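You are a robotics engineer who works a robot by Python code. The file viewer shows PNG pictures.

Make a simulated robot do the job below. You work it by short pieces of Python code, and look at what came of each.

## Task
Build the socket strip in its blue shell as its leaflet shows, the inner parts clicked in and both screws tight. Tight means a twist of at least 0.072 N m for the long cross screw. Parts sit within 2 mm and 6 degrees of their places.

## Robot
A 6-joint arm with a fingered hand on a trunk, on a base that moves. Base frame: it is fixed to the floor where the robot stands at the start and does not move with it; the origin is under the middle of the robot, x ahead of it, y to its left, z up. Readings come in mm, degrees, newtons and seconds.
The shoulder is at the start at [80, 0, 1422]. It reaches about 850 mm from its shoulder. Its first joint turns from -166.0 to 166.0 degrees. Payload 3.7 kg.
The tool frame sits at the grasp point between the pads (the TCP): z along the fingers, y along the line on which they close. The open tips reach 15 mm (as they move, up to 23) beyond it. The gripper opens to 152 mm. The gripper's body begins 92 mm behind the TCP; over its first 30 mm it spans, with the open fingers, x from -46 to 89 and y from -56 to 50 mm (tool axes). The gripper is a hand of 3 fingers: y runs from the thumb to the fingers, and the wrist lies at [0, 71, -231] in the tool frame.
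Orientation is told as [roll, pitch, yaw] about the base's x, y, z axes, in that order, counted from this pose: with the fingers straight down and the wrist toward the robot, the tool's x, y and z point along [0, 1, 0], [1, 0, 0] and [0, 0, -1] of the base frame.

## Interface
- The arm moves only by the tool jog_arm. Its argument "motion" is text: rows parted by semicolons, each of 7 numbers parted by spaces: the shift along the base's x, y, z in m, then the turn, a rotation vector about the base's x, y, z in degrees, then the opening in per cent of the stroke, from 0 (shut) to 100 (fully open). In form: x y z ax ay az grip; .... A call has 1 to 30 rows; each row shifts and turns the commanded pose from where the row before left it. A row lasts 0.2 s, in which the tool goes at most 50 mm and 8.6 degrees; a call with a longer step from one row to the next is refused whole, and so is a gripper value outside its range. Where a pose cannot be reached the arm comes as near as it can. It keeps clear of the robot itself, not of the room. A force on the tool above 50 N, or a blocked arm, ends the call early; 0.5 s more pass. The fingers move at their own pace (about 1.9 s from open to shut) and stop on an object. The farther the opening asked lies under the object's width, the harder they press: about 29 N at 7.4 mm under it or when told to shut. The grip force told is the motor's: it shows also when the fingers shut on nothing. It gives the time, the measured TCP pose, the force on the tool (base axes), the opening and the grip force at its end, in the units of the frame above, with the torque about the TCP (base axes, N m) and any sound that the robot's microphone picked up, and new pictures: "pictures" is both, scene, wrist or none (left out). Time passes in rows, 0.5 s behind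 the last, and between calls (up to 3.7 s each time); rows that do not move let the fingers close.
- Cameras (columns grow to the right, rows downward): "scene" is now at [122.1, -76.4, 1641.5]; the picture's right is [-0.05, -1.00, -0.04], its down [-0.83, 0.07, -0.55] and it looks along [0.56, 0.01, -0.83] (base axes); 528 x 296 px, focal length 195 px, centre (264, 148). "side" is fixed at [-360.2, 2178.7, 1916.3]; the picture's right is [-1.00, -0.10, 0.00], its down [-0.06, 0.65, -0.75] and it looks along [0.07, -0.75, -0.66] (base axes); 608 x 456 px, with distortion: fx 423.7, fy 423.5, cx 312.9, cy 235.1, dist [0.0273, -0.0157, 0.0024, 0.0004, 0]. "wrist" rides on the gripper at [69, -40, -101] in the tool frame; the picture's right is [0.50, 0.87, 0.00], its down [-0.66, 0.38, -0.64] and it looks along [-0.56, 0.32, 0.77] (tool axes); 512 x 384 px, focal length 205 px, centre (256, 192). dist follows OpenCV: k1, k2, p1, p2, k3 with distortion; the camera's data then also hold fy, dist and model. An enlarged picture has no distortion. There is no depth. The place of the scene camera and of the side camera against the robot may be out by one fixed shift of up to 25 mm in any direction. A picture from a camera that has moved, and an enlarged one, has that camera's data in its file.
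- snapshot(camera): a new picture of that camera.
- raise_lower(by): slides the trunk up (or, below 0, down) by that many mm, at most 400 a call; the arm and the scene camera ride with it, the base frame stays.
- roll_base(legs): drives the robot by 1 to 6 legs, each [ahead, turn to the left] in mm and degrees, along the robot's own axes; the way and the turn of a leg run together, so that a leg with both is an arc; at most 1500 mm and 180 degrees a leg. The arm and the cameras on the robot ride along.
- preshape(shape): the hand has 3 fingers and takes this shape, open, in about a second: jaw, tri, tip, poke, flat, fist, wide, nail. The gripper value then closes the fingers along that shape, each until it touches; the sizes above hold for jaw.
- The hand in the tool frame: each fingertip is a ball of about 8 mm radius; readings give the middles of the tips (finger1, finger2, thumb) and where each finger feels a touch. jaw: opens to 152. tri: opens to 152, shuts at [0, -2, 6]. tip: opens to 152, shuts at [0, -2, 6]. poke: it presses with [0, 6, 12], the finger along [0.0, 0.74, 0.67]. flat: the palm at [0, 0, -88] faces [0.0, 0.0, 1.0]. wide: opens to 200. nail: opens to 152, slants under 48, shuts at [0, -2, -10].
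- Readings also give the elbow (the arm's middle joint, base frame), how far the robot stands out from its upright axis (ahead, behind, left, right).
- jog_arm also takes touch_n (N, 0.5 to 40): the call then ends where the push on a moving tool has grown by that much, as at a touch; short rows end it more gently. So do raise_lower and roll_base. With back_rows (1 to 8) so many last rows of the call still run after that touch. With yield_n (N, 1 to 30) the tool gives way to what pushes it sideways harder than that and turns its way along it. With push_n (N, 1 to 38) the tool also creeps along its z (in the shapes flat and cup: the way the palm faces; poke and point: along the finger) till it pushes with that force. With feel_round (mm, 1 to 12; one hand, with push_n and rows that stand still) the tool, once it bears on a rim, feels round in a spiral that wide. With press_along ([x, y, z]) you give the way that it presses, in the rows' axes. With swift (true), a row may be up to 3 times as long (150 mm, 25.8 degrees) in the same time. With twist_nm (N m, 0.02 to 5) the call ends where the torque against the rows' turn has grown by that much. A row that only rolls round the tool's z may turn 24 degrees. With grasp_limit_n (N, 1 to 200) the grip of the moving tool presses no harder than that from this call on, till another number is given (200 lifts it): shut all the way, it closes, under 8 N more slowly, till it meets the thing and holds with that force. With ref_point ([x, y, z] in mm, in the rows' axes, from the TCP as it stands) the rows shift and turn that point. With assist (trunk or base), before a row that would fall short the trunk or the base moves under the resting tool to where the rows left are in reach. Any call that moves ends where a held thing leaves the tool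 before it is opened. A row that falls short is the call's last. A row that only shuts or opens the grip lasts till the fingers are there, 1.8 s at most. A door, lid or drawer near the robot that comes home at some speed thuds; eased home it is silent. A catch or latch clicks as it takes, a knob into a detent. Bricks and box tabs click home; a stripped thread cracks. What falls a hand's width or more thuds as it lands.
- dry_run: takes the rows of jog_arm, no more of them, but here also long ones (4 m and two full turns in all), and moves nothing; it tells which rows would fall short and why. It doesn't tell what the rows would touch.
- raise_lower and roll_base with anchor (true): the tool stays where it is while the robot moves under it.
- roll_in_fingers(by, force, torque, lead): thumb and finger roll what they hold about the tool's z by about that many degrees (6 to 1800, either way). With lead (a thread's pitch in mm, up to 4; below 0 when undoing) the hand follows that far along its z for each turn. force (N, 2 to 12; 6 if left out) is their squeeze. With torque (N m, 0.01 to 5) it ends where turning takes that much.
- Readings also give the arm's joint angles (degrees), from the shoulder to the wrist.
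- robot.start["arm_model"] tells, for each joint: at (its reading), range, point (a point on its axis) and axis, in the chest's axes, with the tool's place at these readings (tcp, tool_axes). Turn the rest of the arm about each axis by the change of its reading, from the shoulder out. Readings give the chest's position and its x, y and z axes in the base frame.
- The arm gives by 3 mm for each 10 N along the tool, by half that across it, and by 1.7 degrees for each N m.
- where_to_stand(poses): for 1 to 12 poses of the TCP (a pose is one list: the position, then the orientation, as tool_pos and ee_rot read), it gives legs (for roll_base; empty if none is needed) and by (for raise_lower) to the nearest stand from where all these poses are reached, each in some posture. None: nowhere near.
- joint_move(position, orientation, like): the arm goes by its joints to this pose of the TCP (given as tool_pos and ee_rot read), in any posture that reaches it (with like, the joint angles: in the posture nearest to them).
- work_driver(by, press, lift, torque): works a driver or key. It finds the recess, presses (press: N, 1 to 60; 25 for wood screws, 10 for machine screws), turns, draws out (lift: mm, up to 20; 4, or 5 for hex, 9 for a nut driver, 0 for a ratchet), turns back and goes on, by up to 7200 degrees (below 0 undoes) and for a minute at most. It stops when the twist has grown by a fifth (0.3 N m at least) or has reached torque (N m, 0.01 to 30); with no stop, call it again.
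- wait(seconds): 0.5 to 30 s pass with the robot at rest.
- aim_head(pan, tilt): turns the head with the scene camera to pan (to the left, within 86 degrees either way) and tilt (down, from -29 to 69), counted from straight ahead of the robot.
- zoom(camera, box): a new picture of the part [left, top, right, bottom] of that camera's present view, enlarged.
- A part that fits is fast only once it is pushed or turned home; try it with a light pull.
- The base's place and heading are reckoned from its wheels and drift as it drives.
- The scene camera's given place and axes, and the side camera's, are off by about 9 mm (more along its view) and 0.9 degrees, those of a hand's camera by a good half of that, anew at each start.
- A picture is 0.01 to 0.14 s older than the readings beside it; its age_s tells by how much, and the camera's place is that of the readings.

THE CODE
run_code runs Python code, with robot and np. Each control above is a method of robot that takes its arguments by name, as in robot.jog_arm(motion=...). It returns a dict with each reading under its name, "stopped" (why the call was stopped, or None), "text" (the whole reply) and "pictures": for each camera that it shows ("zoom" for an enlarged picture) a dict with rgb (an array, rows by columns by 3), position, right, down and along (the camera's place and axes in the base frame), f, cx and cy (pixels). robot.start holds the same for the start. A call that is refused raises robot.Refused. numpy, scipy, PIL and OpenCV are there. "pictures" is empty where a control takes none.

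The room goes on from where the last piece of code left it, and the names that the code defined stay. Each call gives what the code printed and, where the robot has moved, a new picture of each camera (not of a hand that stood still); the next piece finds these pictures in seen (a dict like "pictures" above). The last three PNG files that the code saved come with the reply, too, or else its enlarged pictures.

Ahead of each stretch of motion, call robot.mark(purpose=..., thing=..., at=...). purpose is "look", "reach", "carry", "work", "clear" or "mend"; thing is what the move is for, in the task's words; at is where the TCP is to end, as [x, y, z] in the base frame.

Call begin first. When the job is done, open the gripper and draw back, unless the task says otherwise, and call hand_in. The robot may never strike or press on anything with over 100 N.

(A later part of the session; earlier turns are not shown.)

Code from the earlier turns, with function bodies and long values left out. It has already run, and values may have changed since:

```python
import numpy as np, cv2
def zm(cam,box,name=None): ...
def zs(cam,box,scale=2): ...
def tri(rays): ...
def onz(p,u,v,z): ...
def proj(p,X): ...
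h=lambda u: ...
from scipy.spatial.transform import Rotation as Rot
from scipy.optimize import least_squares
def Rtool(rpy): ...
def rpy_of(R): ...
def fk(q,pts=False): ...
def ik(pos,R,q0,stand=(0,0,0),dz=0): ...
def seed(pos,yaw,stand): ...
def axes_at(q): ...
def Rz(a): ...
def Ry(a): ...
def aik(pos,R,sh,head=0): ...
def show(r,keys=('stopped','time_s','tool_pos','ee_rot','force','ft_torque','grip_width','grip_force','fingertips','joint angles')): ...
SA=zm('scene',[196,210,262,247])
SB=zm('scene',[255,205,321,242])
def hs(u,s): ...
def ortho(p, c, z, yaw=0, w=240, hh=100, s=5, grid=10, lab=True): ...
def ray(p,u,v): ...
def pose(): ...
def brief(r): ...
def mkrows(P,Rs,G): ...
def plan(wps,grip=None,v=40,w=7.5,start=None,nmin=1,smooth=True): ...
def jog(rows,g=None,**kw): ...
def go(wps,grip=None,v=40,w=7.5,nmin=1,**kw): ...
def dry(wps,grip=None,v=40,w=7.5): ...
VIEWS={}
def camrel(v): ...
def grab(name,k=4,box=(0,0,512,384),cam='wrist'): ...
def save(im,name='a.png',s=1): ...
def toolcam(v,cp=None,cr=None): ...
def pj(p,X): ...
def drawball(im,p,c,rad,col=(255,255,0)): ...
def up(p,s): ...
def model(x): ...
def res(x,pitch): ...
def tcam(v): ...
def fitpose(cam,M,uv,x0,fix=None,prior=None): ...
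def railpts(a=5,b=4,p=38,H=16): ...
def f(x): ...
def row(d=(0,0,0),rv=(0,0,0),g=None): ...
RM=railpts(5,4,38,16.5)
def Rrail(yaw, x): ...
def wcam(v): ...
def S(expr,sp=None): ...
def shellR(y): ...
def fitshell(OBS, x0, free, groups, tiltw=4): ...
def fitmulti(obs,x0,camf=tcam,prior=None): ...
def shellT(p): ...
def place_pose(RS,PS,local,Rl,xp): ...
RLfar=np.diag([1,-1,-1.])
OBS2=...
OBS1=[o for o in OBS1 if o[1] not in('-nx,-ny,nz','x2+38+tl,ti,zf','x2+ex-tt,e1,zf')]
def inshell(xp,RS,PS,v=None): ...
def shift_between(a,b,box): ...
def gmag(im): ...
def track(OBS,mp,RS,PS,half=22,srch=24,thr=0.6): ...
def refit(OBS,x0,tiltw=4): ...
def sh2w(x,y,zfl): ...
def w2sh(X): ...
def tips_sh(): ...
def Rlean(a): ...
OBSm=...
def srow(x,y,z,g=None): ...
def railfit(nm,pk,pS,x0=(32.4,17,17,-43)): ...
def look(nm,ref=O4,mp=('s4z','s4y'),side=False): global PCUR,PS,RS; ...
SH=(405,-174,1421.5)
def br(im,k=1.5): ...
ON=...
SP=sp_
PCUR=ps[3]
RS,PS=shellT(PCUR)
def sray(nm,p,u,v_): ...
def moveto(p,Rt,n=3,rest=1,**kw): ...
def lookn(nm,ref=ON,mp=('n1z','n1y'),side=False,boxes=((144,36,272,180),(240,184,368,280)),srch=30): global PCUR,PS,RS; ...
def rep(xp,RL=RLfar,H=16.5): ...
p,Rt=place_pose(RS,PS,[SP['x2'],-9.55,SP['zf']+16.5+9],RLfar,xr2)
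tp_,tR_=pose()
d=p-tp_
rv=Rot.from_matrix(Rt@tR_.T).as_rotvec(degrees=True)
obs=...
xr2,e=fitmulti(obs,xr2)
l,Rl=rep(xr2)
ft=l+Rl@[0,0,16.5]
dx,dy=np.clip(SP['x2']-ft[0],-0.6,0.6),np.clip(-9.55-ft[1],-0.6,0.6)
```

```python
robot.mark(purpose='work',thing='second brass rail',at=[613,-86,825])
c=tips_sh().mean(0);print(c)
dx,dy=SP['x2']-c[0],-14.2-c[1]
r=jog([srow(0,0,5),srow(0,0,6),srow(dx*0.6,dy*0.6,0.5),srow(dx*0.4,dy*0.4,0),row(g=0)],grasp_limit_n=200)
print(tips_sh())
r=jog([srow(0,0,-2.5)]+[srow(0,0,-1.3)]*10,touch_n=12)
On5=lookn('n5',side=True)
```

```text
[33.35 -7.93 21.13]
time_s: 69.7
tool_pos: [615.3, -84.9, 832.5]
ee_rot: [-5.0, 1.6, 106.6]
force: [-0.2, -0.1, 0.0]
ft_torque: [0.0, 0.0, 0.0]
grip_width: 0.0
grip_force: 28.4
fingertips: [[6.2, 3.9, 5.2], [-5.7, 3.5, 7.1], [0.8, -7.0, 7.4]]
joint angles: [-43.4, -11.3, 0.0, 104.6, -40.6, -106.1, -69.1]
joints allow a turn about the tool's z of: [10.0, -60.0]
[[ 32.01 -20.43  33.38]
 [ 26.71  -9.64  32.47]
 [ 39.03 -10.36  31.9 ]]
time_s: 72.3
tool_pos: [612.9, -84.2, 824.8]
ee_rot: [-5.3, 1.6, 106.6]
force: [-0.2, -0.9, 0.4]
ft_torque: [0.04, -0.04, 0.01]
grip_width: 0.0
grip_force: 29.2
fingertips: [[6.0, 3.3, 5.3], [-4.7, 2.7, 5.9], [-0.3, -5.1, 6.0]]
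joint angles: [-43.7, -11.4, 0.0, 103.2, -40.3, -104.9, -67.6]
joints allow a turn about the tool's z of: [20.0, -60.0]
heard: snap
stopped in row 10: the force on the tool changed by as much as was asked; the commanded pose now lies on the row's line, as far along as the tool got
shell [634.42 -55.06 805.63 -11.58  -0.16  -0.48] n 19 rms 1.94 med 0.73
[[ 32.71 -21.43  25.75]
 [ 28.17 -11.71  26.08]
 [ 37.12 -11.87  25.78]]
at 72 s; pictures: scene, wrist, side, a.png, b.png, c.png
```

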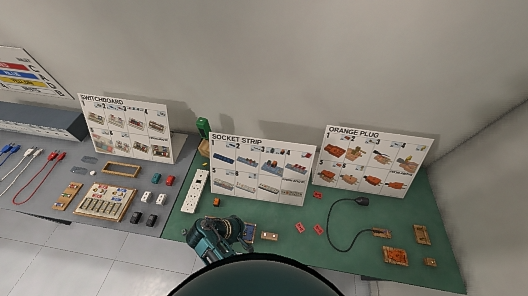

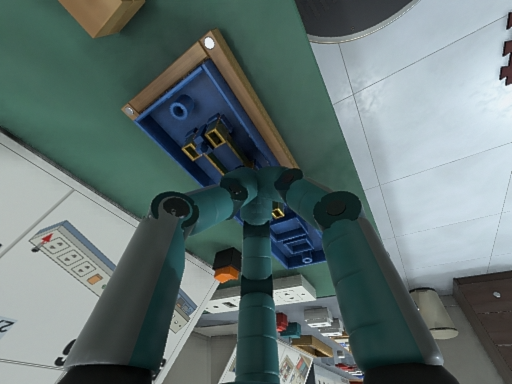

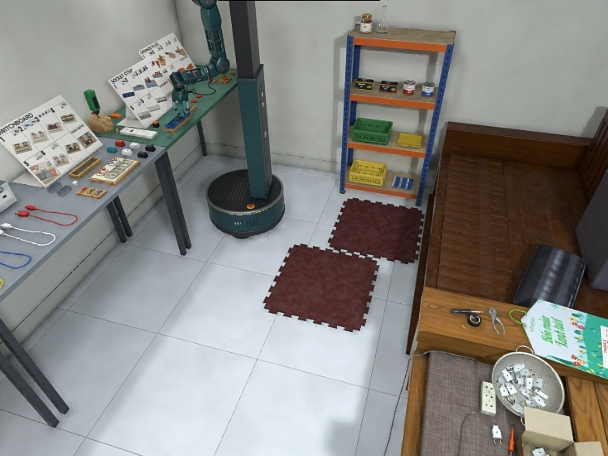

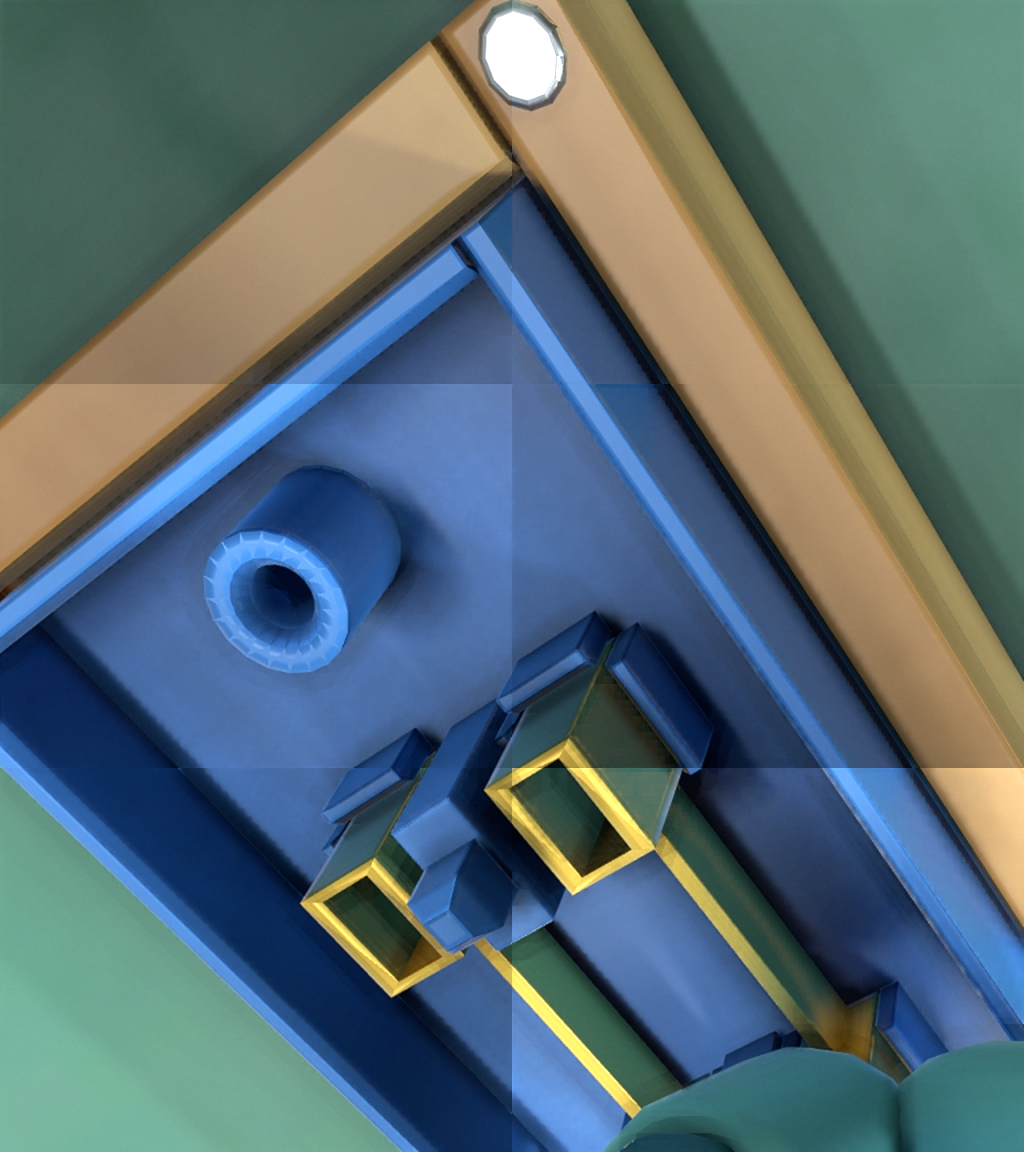

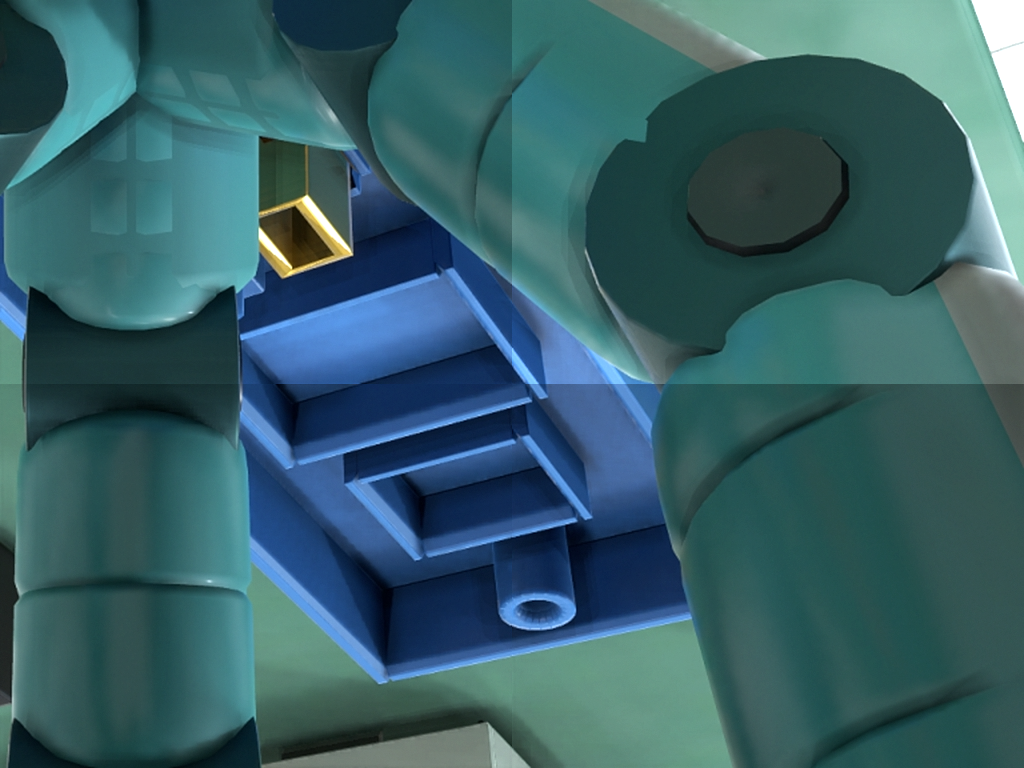

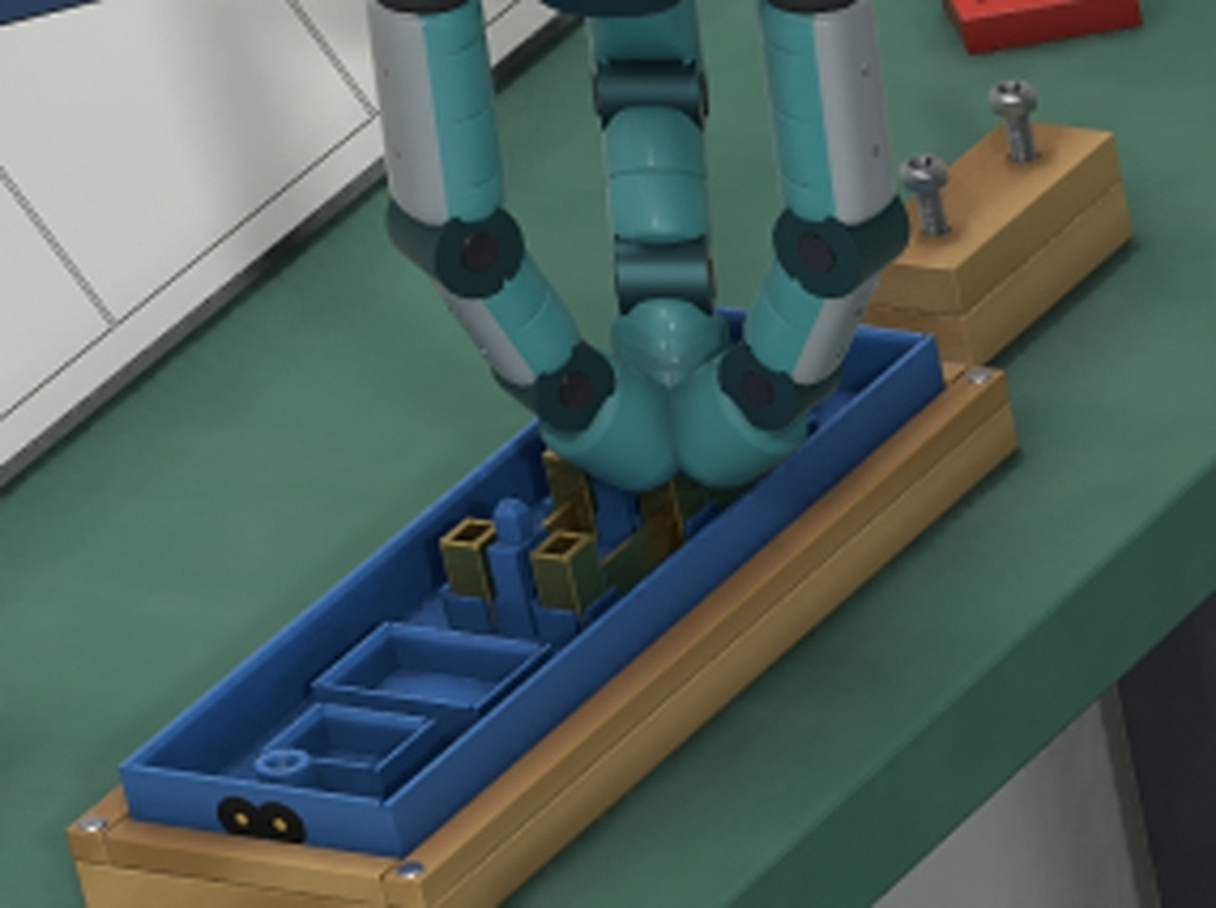

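```python
PSH=np.array([634.8,-55.6,806.2,-11.45,0,0]);R_,P_=shellT(PSH)
cal=[(SA,R_@S(e)+P_,hs(u,2.4),hs(v_,2.4)) for e,u,v_ in (('-nx,-ny,nz',87,433),('-nx,ny,nz',187,120),('nx,-ny,nz',1079,612),('nx,ny,nz',1138,286),('-xb,0,0',195,274),('xb,0,0',1039,425))]
ax=np.array([np.cos(np.radians(76.93)),np.sin(np.radians(76.93)),0])
cal+=[(SB,np.array([676.74,-270.42,798.64])+k*38*ax,hs(u,2.4),hs(v_,2.4)) for k,u,v_ in ((1,297,183),(0,465,216),(-1,634,251))]
def scam(p,x=None):
    x=SCX if x is None else x
    d=dict(p);R=Rot.from_rotvec(x[3:6],degrees=True).as_matrix();Rc=np.c_[p['right'],p['down'],p['along']]
    d['position']=p['position']+x[:3];d['right'],d['down'],d['along']=(Rc@R).T;return d
s=least_squares(lambda x:np.r_[np.concatenate([pj(scam(p,x),X)-[u,v_] for p,X,u,v_ in cal]),x[:3]/20,x[3:]/0.8],np.zeros(6));SCX=s.x;print(SCX,s.fun[:18].round(1))
ZT=782.1
L_=up(zm('scene',[160,218,213,248]),2);Sw=up(zm('scene',[190,187,243,217]),2)
print(L_['position'],SA['position'])
c=scam(L_);lp=onz(c,*(np.array([183.5,231.5])-[160,218])*1056/53,ZT+22);print(lp)
c2=scam(Sw);swp=onz(c2,*(np.array([216.5,201.5])-[190,187])*1056/53,ZT+22);print(swp)
save(np.hstack([ortho(c,lp,ZT+22,0,50,50,12,5),ortho(c2,swp,ZT+22,0,50,50,12,5)]))
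save(up(zm('side',[140,114,180,144]),2)['rgb'],'b.png')
save(up(zm('scene',[255,146,285,168]),2)['rgb'],'c.png')
```

```text
[ 8.9  -6.34 15.31  0.28 -0.02 -1.28] [ 0.1  0.1  0.6  0.1  0.2  0.8  0.2  0.  -0.5 -0.2 -0.2 -0.4 -0.1 -0.  -0.2  0.1 -0.  -0.5]
[ 445.8 -179.2 1638.2] [ 444.9 -181.3 1638.3]
[628.58 124.25 804.1 ]
[748.29   2.87 804.1 ]
at 72 s; pictures: a.png, b.png, c.png
```

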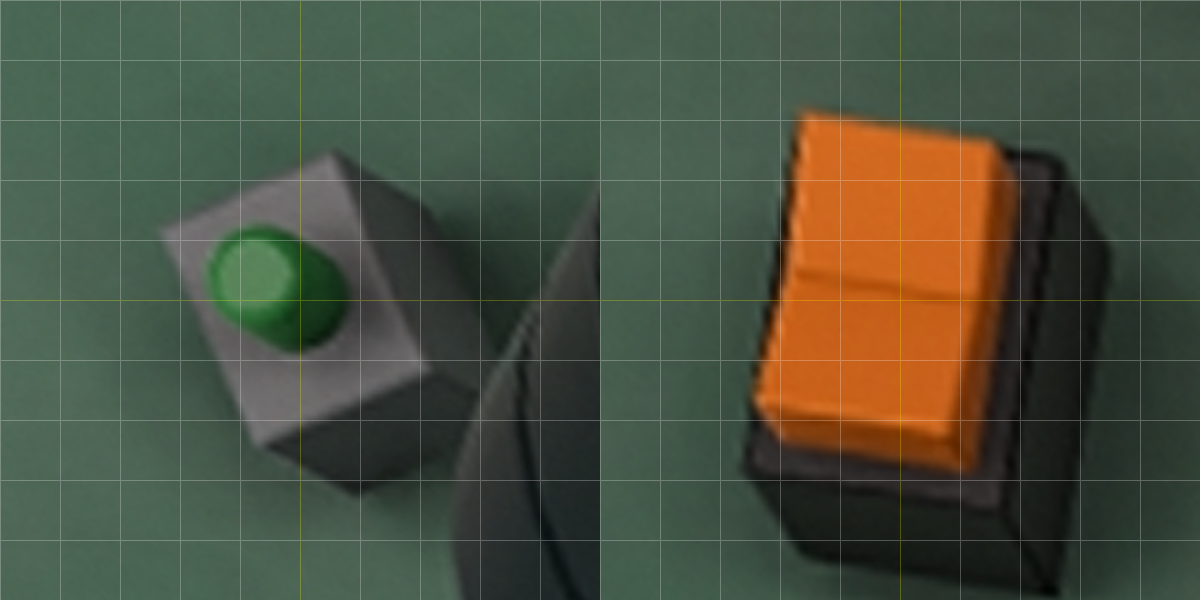

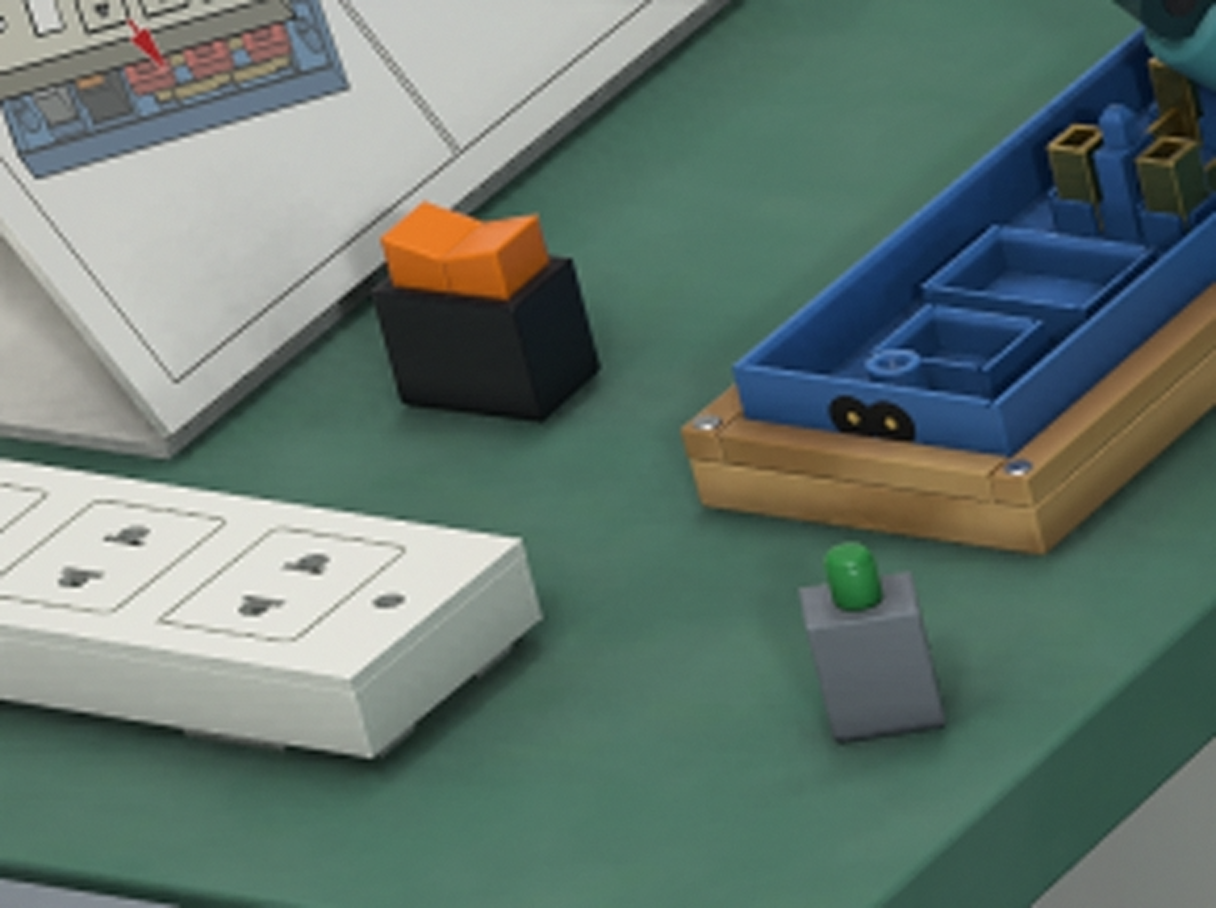

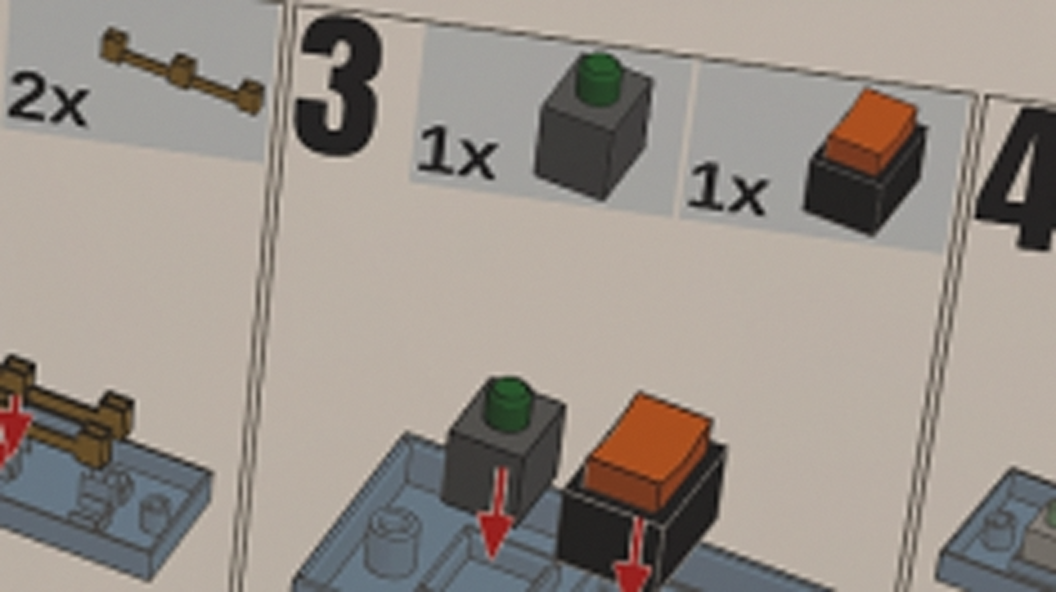

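```python
LP=np.array([629.0,124.0,804.1])
robot.mark(purpose='reach',thing='green lamp',at=[631,125,808])
tp_,tR_=pose()
rows=[row((0,0,6)),row((0,0,12),g=23)]
ya=205;tg=LP-Rtool([0,0,ya])@np.array([0,3.2,42])
rows2,Y,g=plan([([622,0,856],150),(tg,ya)],grip=23,v=30,w=8,start=(tp_+[0,0,18],tR_))
rows+=rows2+[row(g=23)]
print(robot.dry_run(motion='; '.join(rows))['text'])
r=jog(rows)
v=grab('l1',8,(192,96,320,240));save(br(v['rgb'],1.3))
```

```text
every row is in reach
fingertips at the last pose, as now bent (base frame): [[633.0, 118.0, 840.0], [629.0, 128.0, 840.0], [639.0, 127.0, 840.0]]
time_s: 75.9
tool_pos: [632.1, 125.4, 845.0]
ee_rot: [0.4, 0.2, -155.2]
force: [-0.3, -1.0, 0.0]
ft_torque: [0.01, -0.01, -0.01]
grip_width: 34.4
grip_force: 0.1
fingertips: [[21.6, 12.8, 5.9], [-21.4, 12.8, 6.4], [0.1, -25.8, 5.2]]
joint angles: [-59.3, 2.7, 0.0, 93.4, -24.0, -63.5, -141.6]
joints allow a turn about the tool's z of: [90.0, -20.0]
at 76 s; pictures: scene, wrist, side, a.png
```

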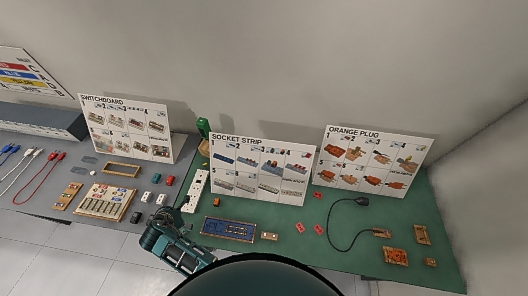

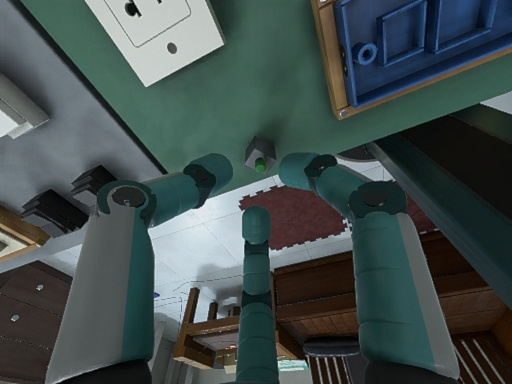

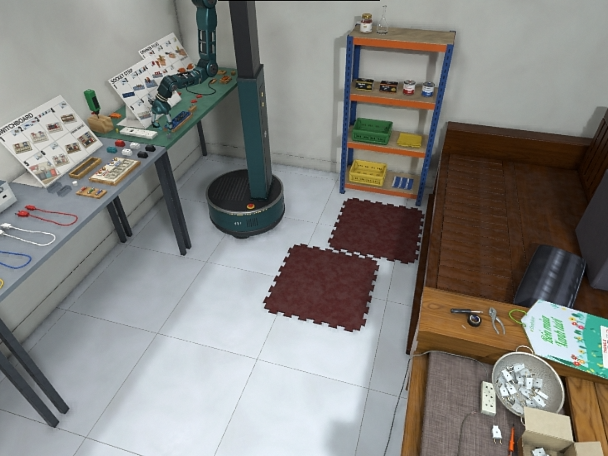

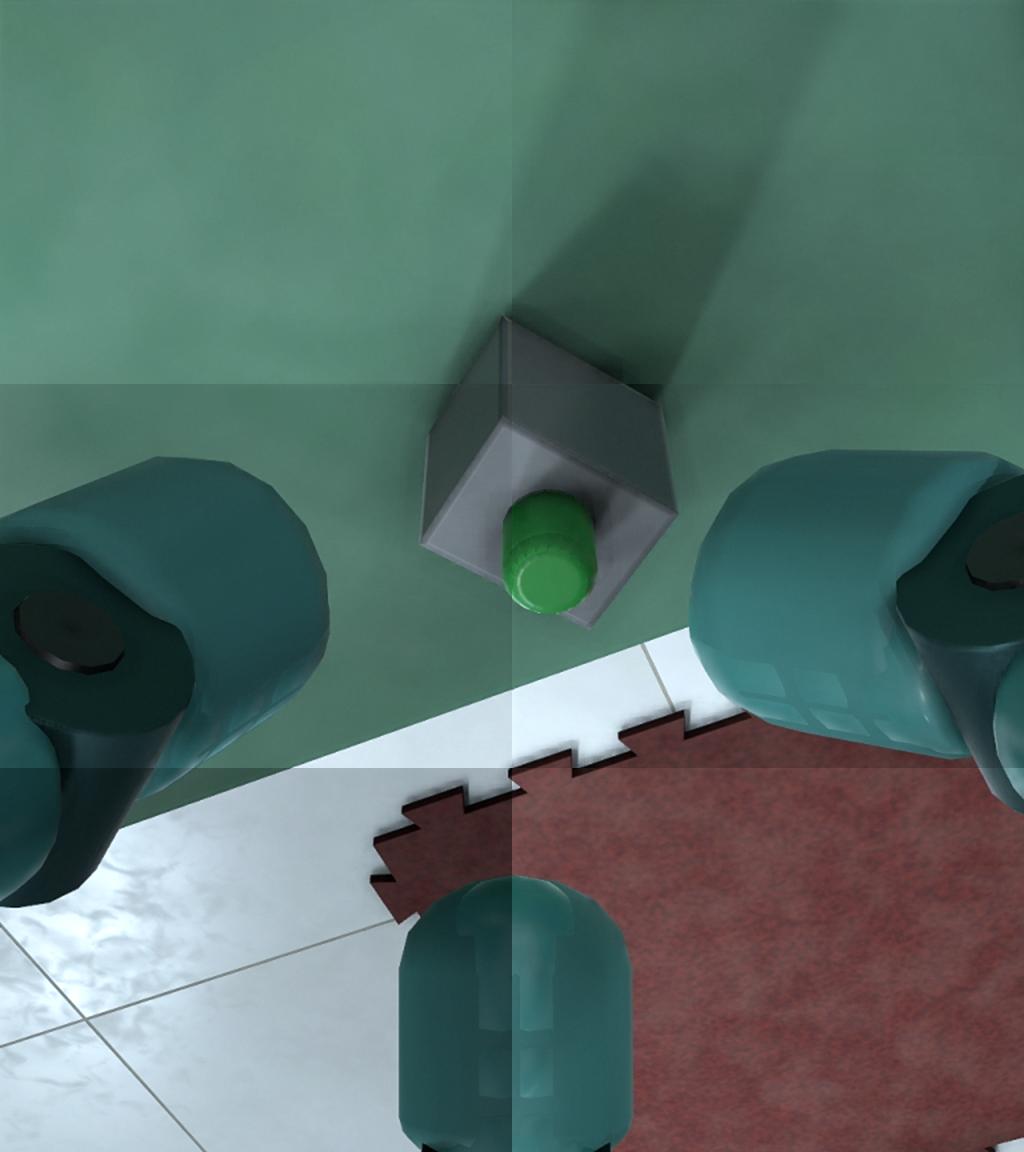

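```python
def boxpts(a,b,H): return np.array([[a,-b,0],[a,b,0],[-a,b,0],[-a,-b,0],[a,-b,H],[a,b,H],[-a,b,H],[-a,-b,H]],float)
def fitbox_table(nm,picks,x0,zt=None,dims=None):
    v=VIEWS[nm];c=wcam(v);zt=ZT if zt is None else zt
    def un(x):
        a,b,H=x[3:6] if dims is None else dims
        return (boxpts(a,b,H)@Rtool([0,0,x[2]]).T)+[x[0],x[1],zt+H]
    def f(x):
        X=un(x);return np.concatenate([pj(c,X[i])-uv for i,uv in picks.items()])
    s=least_squares(f,x0 if dims is None else x0[:3]);print(s.x,'rms',np.sqrt((s.fun**2).mean()).round(2));return s.x
xl=fitbox_table('l1',{0:(504,417),1:(679,513),2:(591,630),3:(420,544),4:(504,315),5:(661,402),7:(429,433)},[629,124,205,8,10,22])
v=grab('l1s',8,(320,0,448,144));save(br(v['rgb'],1.3))
v=grab('l1c',8,(96,0,224,96));save(v['rgb'],'b.png')
```

```text
[628.78 123.24 203.98   7.98   9.87  22.71] rms 0.71
at 76 s; pictures: a.png, b.png
```

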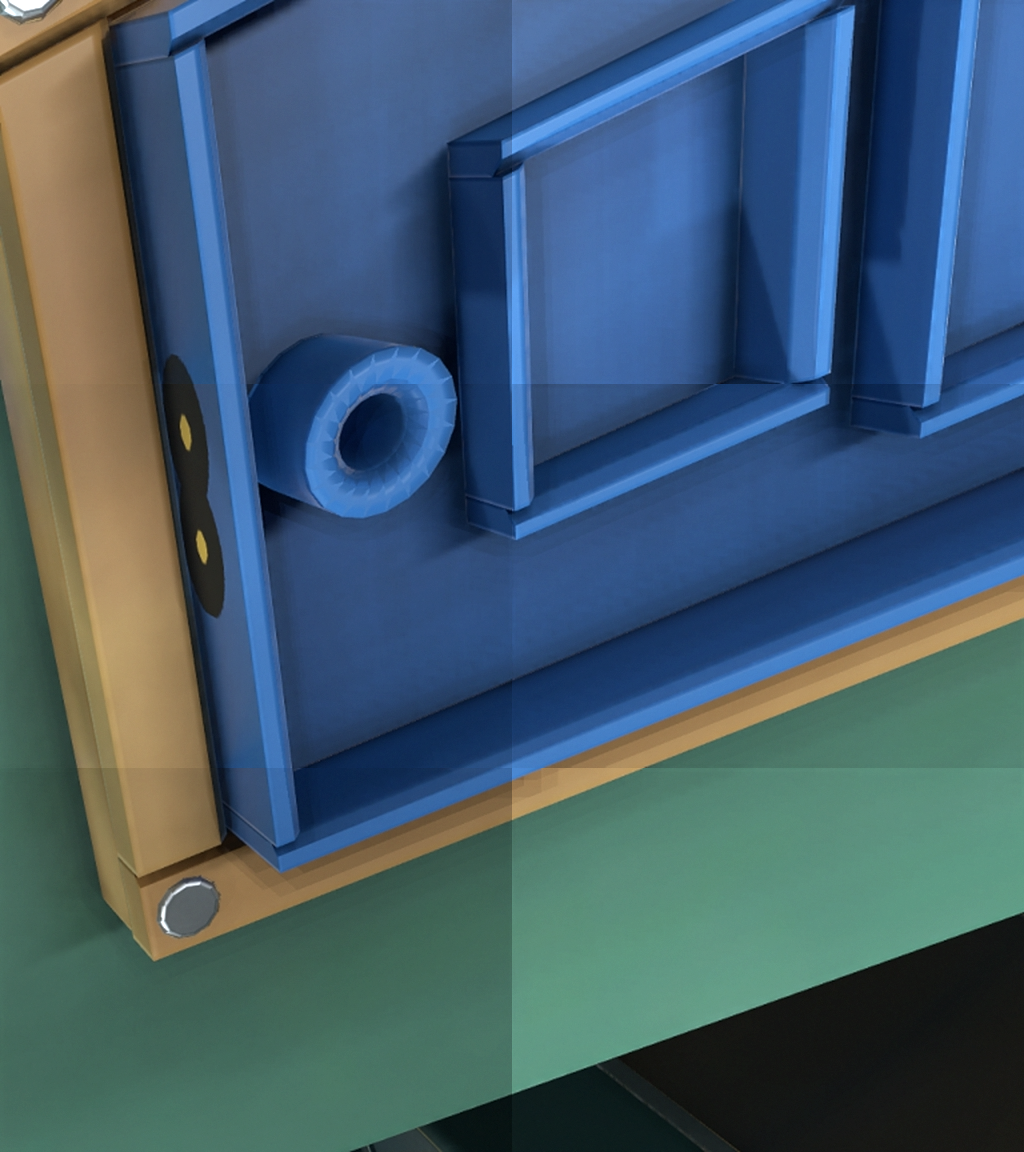

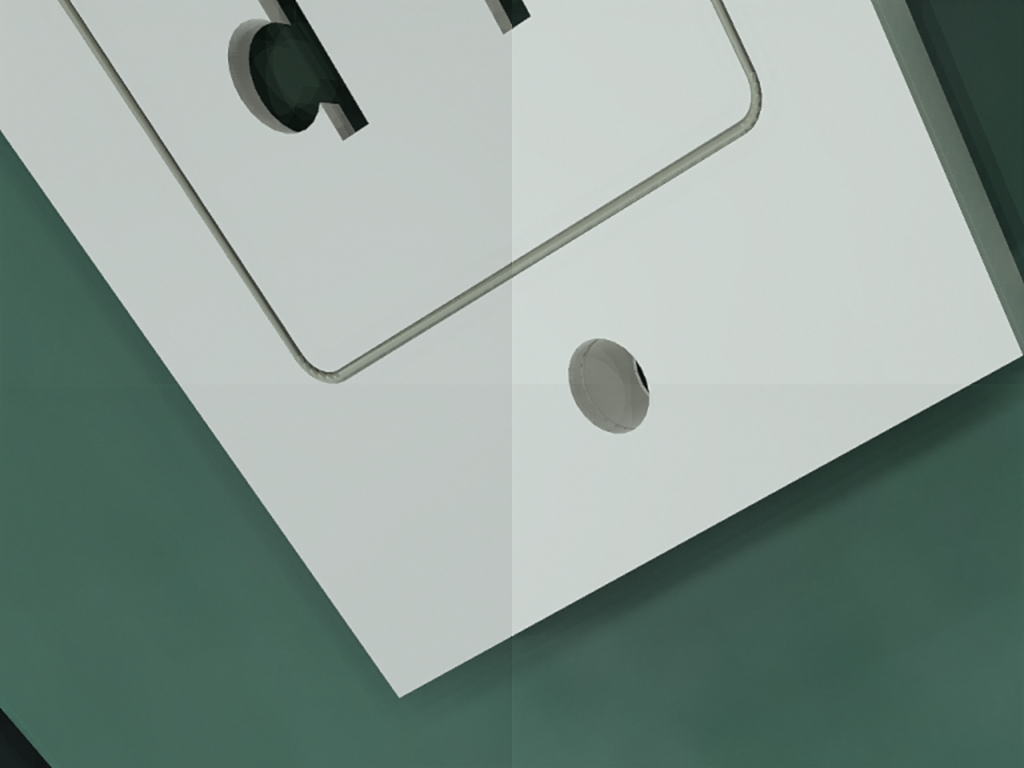

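```python
SP['pt']=1.7
OL=[('l1s','lx0,ly,zf+ph',501,140),('l1s','lx0,-ly,zf+ph',515,541),('l1s','lx1,-ly,zf+ph',829,402),('l1s','lx0,ly,zf',447,143),('l1s','lx0,-ly,zf',468,523),('l1s','lx1-pt,ly-pt,zf',745,54),('l1s','lx1-pt,-ly+pt,zf',735,376),
('l1s','sx0,-sy,zf+ph',920,438),('l1s','sx0,-sy,zf',851,424),('l1s','-L,W,0',169,13),('l1s','-L,-W,0',279,872),('l1s','-xb,0,zb',380.5,431),('l1s','-nx,-ny,nz',189,907)]
ALLO=OBS1+OBS2+OBSm+ON+OL;GR={'s1':0,'s1z':0,'s1y':0,'s2z':1,'s2y':1,'m1y':2,'m1z':2,'n1z':3,'n1y':3,'l1s':4}
ps,sp_,e=fitshell(ALLO,[634,-55,806,-11.6,0,0],list(SP),GR)
print(ps);print({k:round(float(v),2) for k,v in sp_.items()});print(np.sqrt((e**2).mean()));print(e[-len(OL):].T.round(0));SP=sp_
LD=(8,10,23)
Rg=Rtool([0,0,xl[2]]);tg=np.array([xl[0],xl[1],ZT+22.8])-Rg@np.array([0,3.0,3.5]);print(tg)
r=go([(tg+[0,0,16],xl[2]),(tg+[0,0,0.5],xl[2])],v=10,touch_n=3)
v=grab('l2',8,(192,96,320,240));save(br(v['rgb'],1.3))
```

```text
[[634.16 -55.28 805.6  -11.56   0.28   0.24]
 [634.58 -55.22 806.02 -11.42   0.19   0.03]
 [634.34 -56.18 806.89 -11.2    0.08  -0.19]
 [635.64 -55.38 806.35 -11.51  -0.05  -0.43]
 [633.8  -56.05 805.25 -11.52   0.11   0.29]]
{'L': 102.63, 'W': 27.9, 'xb': 92.68, 'zb': -0.06, 'x2': 32.61, 'to': 15.83, 'tl': 4.96, 'zf': -12.38, 'th': 6.74, 'pa': 5.87, 'pb': 2.84, 'zs': 4.29, 'ti': 5.14, 'ex': 45.33, 'e1': 13.58, 'e0': 5.37, 'nx': 107.56, 'ny': 32.95, 'nz': -10.34, 'tt': 1.67, 'wt': 3.33, 'sx0': -54.89, 'sx1': -27.59, 'sy': 17.38, 'ph': 7.2, 'lx0': -82.1, 'lx1': -61.08, 'ly': 12.46, 'zp': 11.82, 'pn': 2.33, 'pt': 2.52}
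2.2569891346718487
[[ -1.  -1.  -0.   3.   2.  -1.  -2.  -0.   5.   2.   1.  -1.  -3.]
 [  1.  -1.   1.   0.   2. -10.  -3.  -1.   2.  -0.  -3.   2.   2.]]
[631.52 124.46 808.4 ]
time_s: 77.9
tool_pos: [631.8, 124.0, 810.6]
ee_rot: [-0.3, -0.1, -155.5]
force: [0.5, 0.0, -0.6]
ft_torque: [0.0, -0.01, -0.01]
grip_width: 34.4
grip_force: 0.1
fingertips: [[21.6, 12.8, 5.9], [-21.4, 12.8, 6.4], [0.1, -25.8, 5.2]]
joint angles: [-58.8, 3.0, 0.0, 85.5, -25.3, -56.4, -137.9]
joints allow a turn about the tool's z of: [320.0, -20.0]
at 78 s; pictures: scene, wrist, side, a.png
```

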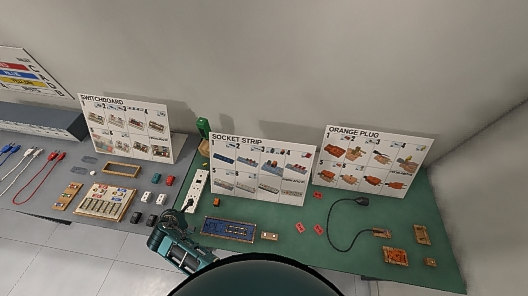

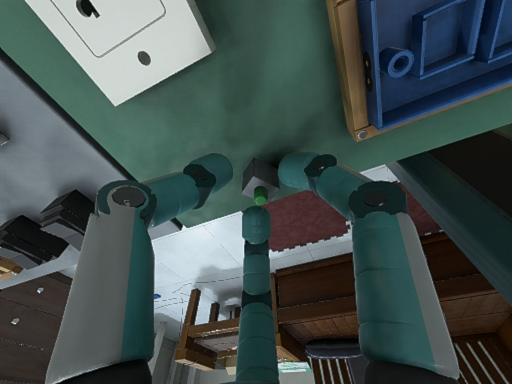

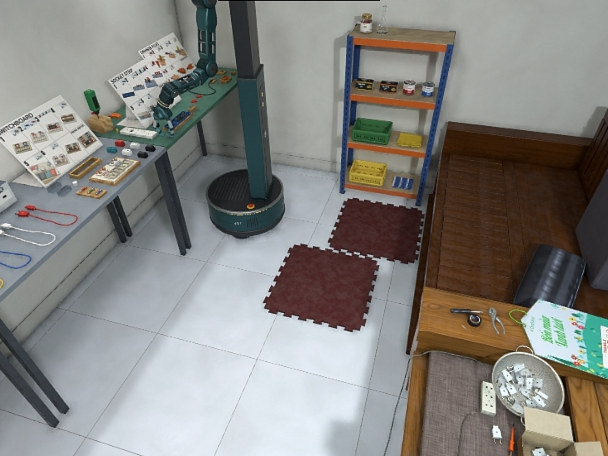

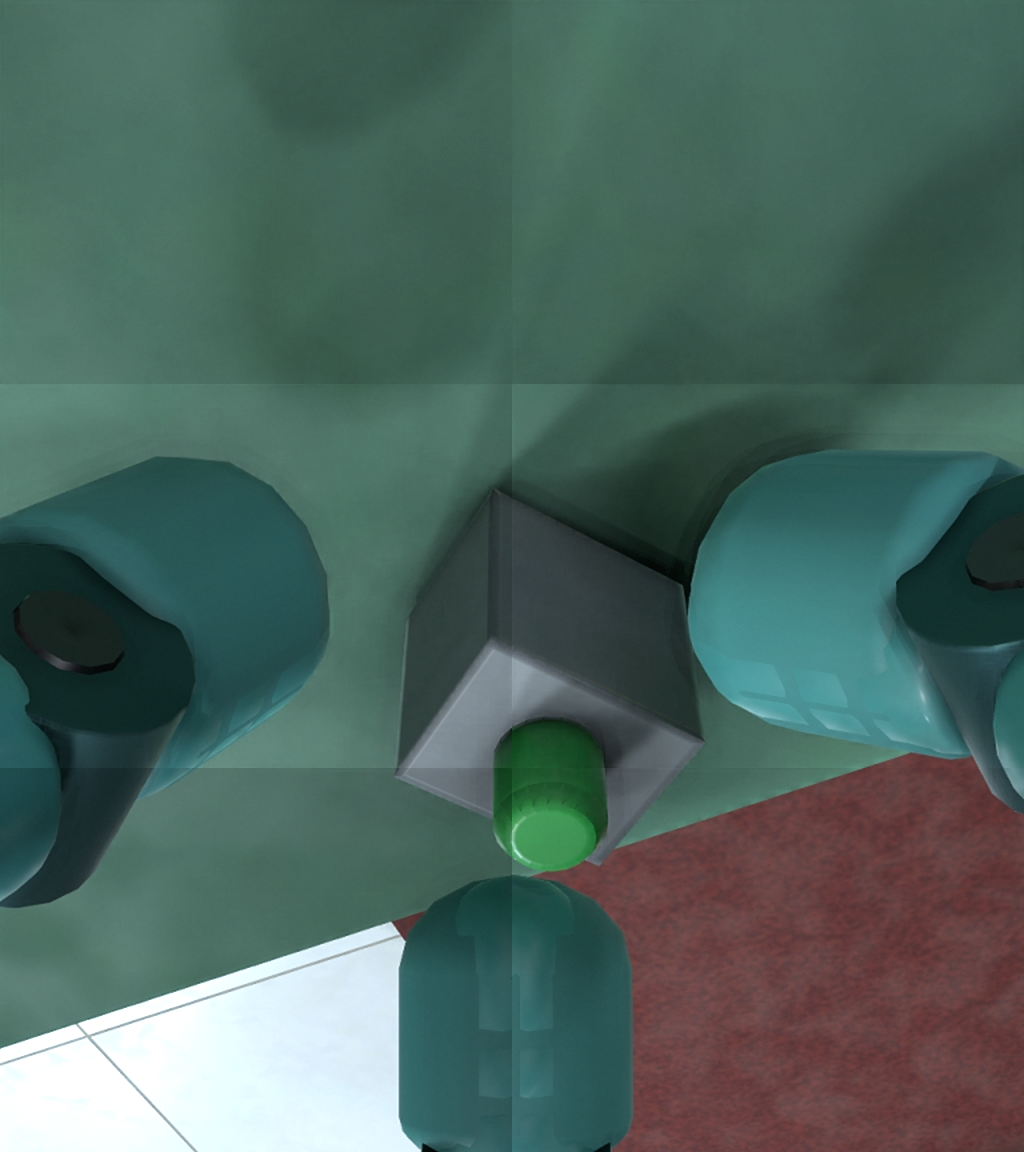

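```python
LB=boxpts(7.95,9.9,22.8)
def boxobs(nm,B,picks): return [(nm,B[i],*uv) for i,uv in picks.items()]
xp,e=fitmulti(boxobs('l2',LB,{0:(493,638),1:(704,741),2:(600,866),3:(395,777),4:(495,488),5:(683,585),7:(408,617)}),[0,3,5,0,0,0],prior=np.array([0,0,0,5,5,0]));print(xp,np.sqrt((e**2).mean()))
tp_,tR_=pose();d=tR_@(xp[:3]-[0,3.0,3.3]);print(d);assert np.linalg.norm(d)<4
r=jog([row(d),row(),row(g=0),row(g=0)],grasp_limit_n=14)
v=grab('l3',8,(192,96,320,240));save(br(v['rgb'],1.3))
```

```text
[-0.13  3.61  5.28 -0.11 -0.21  0.53] 0.7280263989833128
[-0.62 -0.13 -1.97]
time_s: 80.2
tool_pos: [631.5, 123.1, 808.0]
ee_rot: [-0.4, -0.1, -155.5]
force: [0.6, -0.2, 0.5]
mean force: [0.06, -0.08, 0.23]
ft_torque: [-0.01, -0.03, -0.01]
grip_width: 13.6
grip_force: 13.8
fingertips: [[12.1, 6.7, 5.6], [-14.3, 7.1, 5.8], [0.8, -11.4, 5.6]]
touch: [[7.6, 7.1, 6.7], [-8.6, 7.7, 6.0], [0.5, -5.6, 4.8]]
joint angles: [-58.8, 3.1, 0.0, 84.9, -25.4, -56.0, -137.6]
joints allow a turn about the tool's z of: [320.0, -20.0]
at 80 s; pictures: scene, wrist, side, a.png
```

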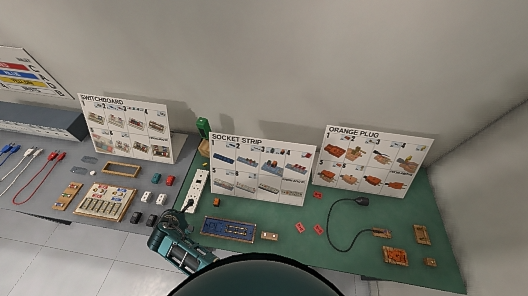

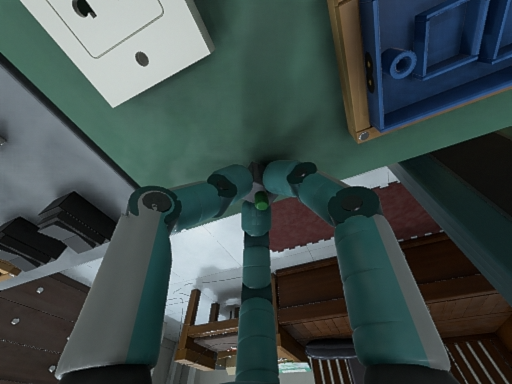

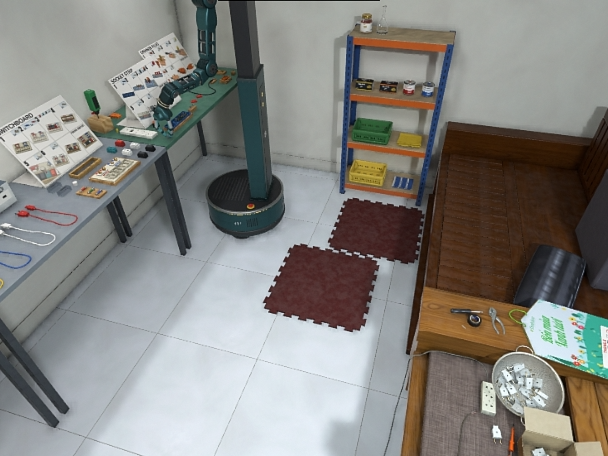

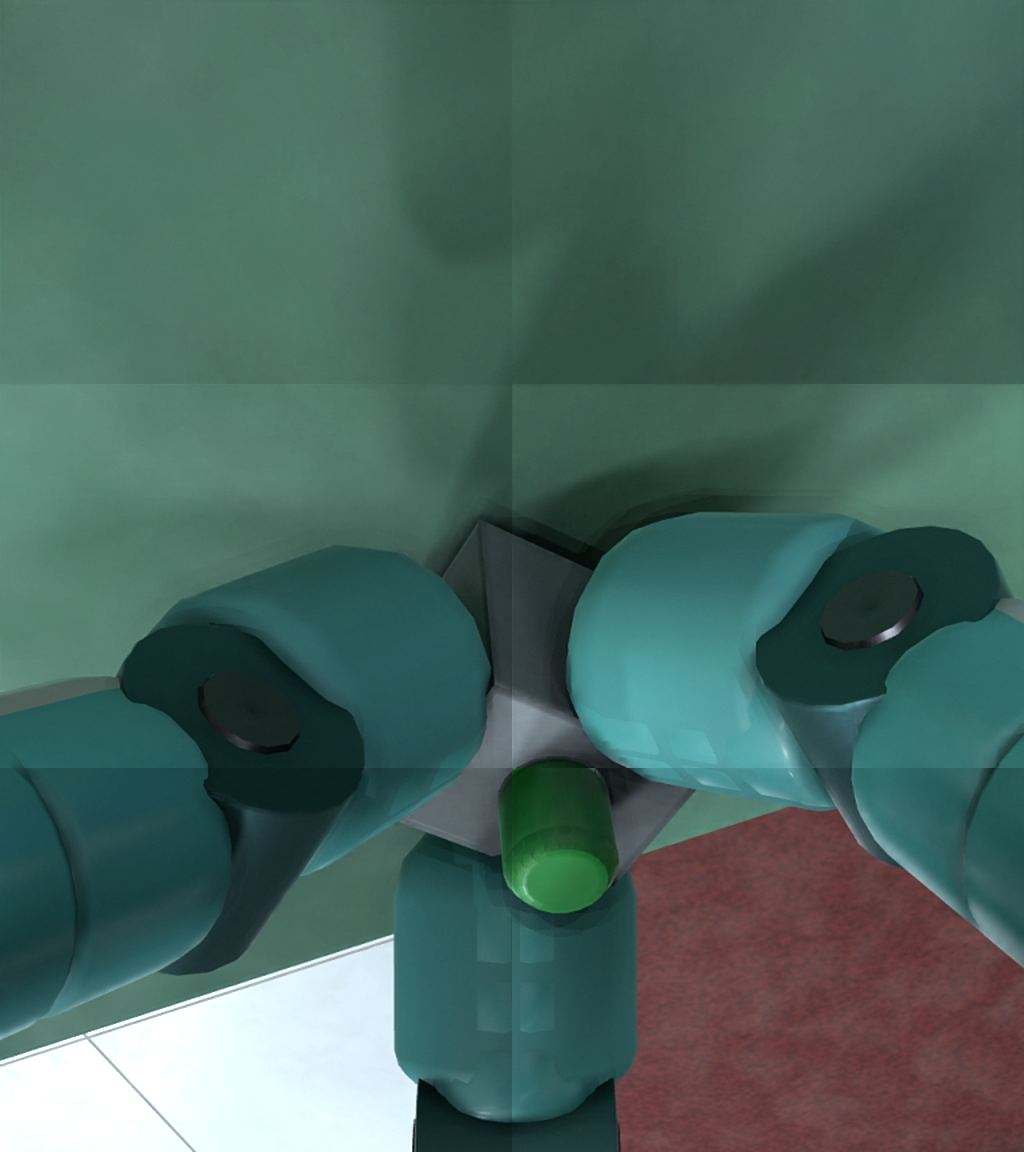

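```python
def fitpe(pts,edges,x0,prior=None):
    """pts: (view, model point, u, v); edges: (view, A, B, u, v) = a pixel on the edge A-B"""
    def f(x):
        R=Rot.from_rotvec(x[3:6],degrees=True).as_matrix();e=[]
        for nm,M,u,v_ in pts: e+=list(pj(tcam(VIEWS[nm]),R@np.array(M,float)+x[:3])-[u,v_])
        for nm,A_,B_,u,v_ in edges:
            a,b=pj(tcam(VIEWS[nm]),np.array([A_,B_],float)@R.T+x[:3]);t=(b-a)/np.linalg.norm(b-a)
            e.append(t[0]*(v_-a[1])-t[1]*(u-a[0]))
        e=np.array(e)
        return e if prior is None else np.r_[e,(x-np.array(x0))*prior]
    s=least_squares(f,np.array(x0,float),loss='soft_l1',f_scale=2);print('fit',s.x,'res',s.fun.round(1));return s.x
s=least_squares(lambda h:pj(tcam(VIEWS['l2']),Rot.from_rotvec(xp[3:],degrees=True).as_matrix()@[0,0,-h[0]]+xp[:3])-[552,837],[9]);HB=s.x[0];print(HB,s.fun)
def eobs(nm,B,lst): return [(nm,B[i],B[j],u,v_) for i,j,u,v_ in lst]
xL=fitpe(boxobs('l3',LB,{0:(494,683),4:(481,520)})+[('l3',[0,0,-HB],561,878)],eobs('l3',LB,[(0,1,577,718),(1,2,692,792),(1,2,625,872),(2,3,404,824),(2,3,495,856),(4,5,588,569),(4,7,443,573)]),[0,3,3,0,0,0])
RS,PS=shellT(PSH);XL=(SP['lx0']+SP['lx1'])/2
p,Rt=place_pose(RS,PS,[XL,0,SP['zf']+22.8+14],RLfar,xL);print(p,rpy_of(Rt))
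robot.mark(purpose='carry',thing='green lamp',at=[float(p[0]),float(p[1]),float(p[2]-14)])
tp_,tR_=pose()
rows=[row((0,0,4)),row((0,0,9))]
rows2,Y,g=plan([([tp_[0]+1,tp_[1]-8,p[2]+13],rpy_of(tR_)-[0,0,3]),(p+[0,0,13],rpy_of(Rt)),(p,rpy_of(Rt))],v=22,start=(tp_+[0,0,13],tR_))
rows+=rows2+[row()]
print(robot.dry_run(motion='; '.join(rows))['text'])
r=jog(rows)
v=grab('l4',8,(192,96,320,240));save(br(v['rgb'],1.4))
v=grab('l4z',8,(256,0,384,96));save(br(v['rgb'],1.4),'b.png')
```

```text
9.400664440465201 [-0.93  0.03]
fit [-1.43  4.6   2.5   3.49 -0.88  0.05] res [-0.2 -0.2 -1.  -0.6  0.4  1.   0.4 -0.2 -0.6 -0.9  0.9  0.   1.9]
[653.38  12.27 832.86] [  0.88  -3.49 168.57]
every row is in reach
fingertips at the last pose, as now bent (base frame): [[644.0, 2.0, 827.0], [649.0, 28.0, 827.0], [666.0, 10.0, 827.0]]
time_s: 82.9
tool_pos: [653.4, 11.8, 833.4]
ee_rot: [0.9, -3.7, 168.4]
force: [-0.3, 0.6, -0.8]
ft_torque: [-0.02, 0.0, 0.01]
grip_width: 13.5
grip_force: 14.0
fingertips: [[12.1, 6.7, 5.6], [-14.3, 7.1, 5.8], [0.8, -11.4, 5.6]]
touch: [[6.6, 7.0, 6.1], [-8.8, 8.2, 5.2], [-0.6, -6.5, 5.0]]
joint angles: [-46.3, -3.1, 0.0, 98.4, -31.4, -76.6, -120.6]
joints allow a turn about the tool's z of: [60.0, -40.0]
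at 83 s; pictures: scene, wrist, side, a.png, b.png
```

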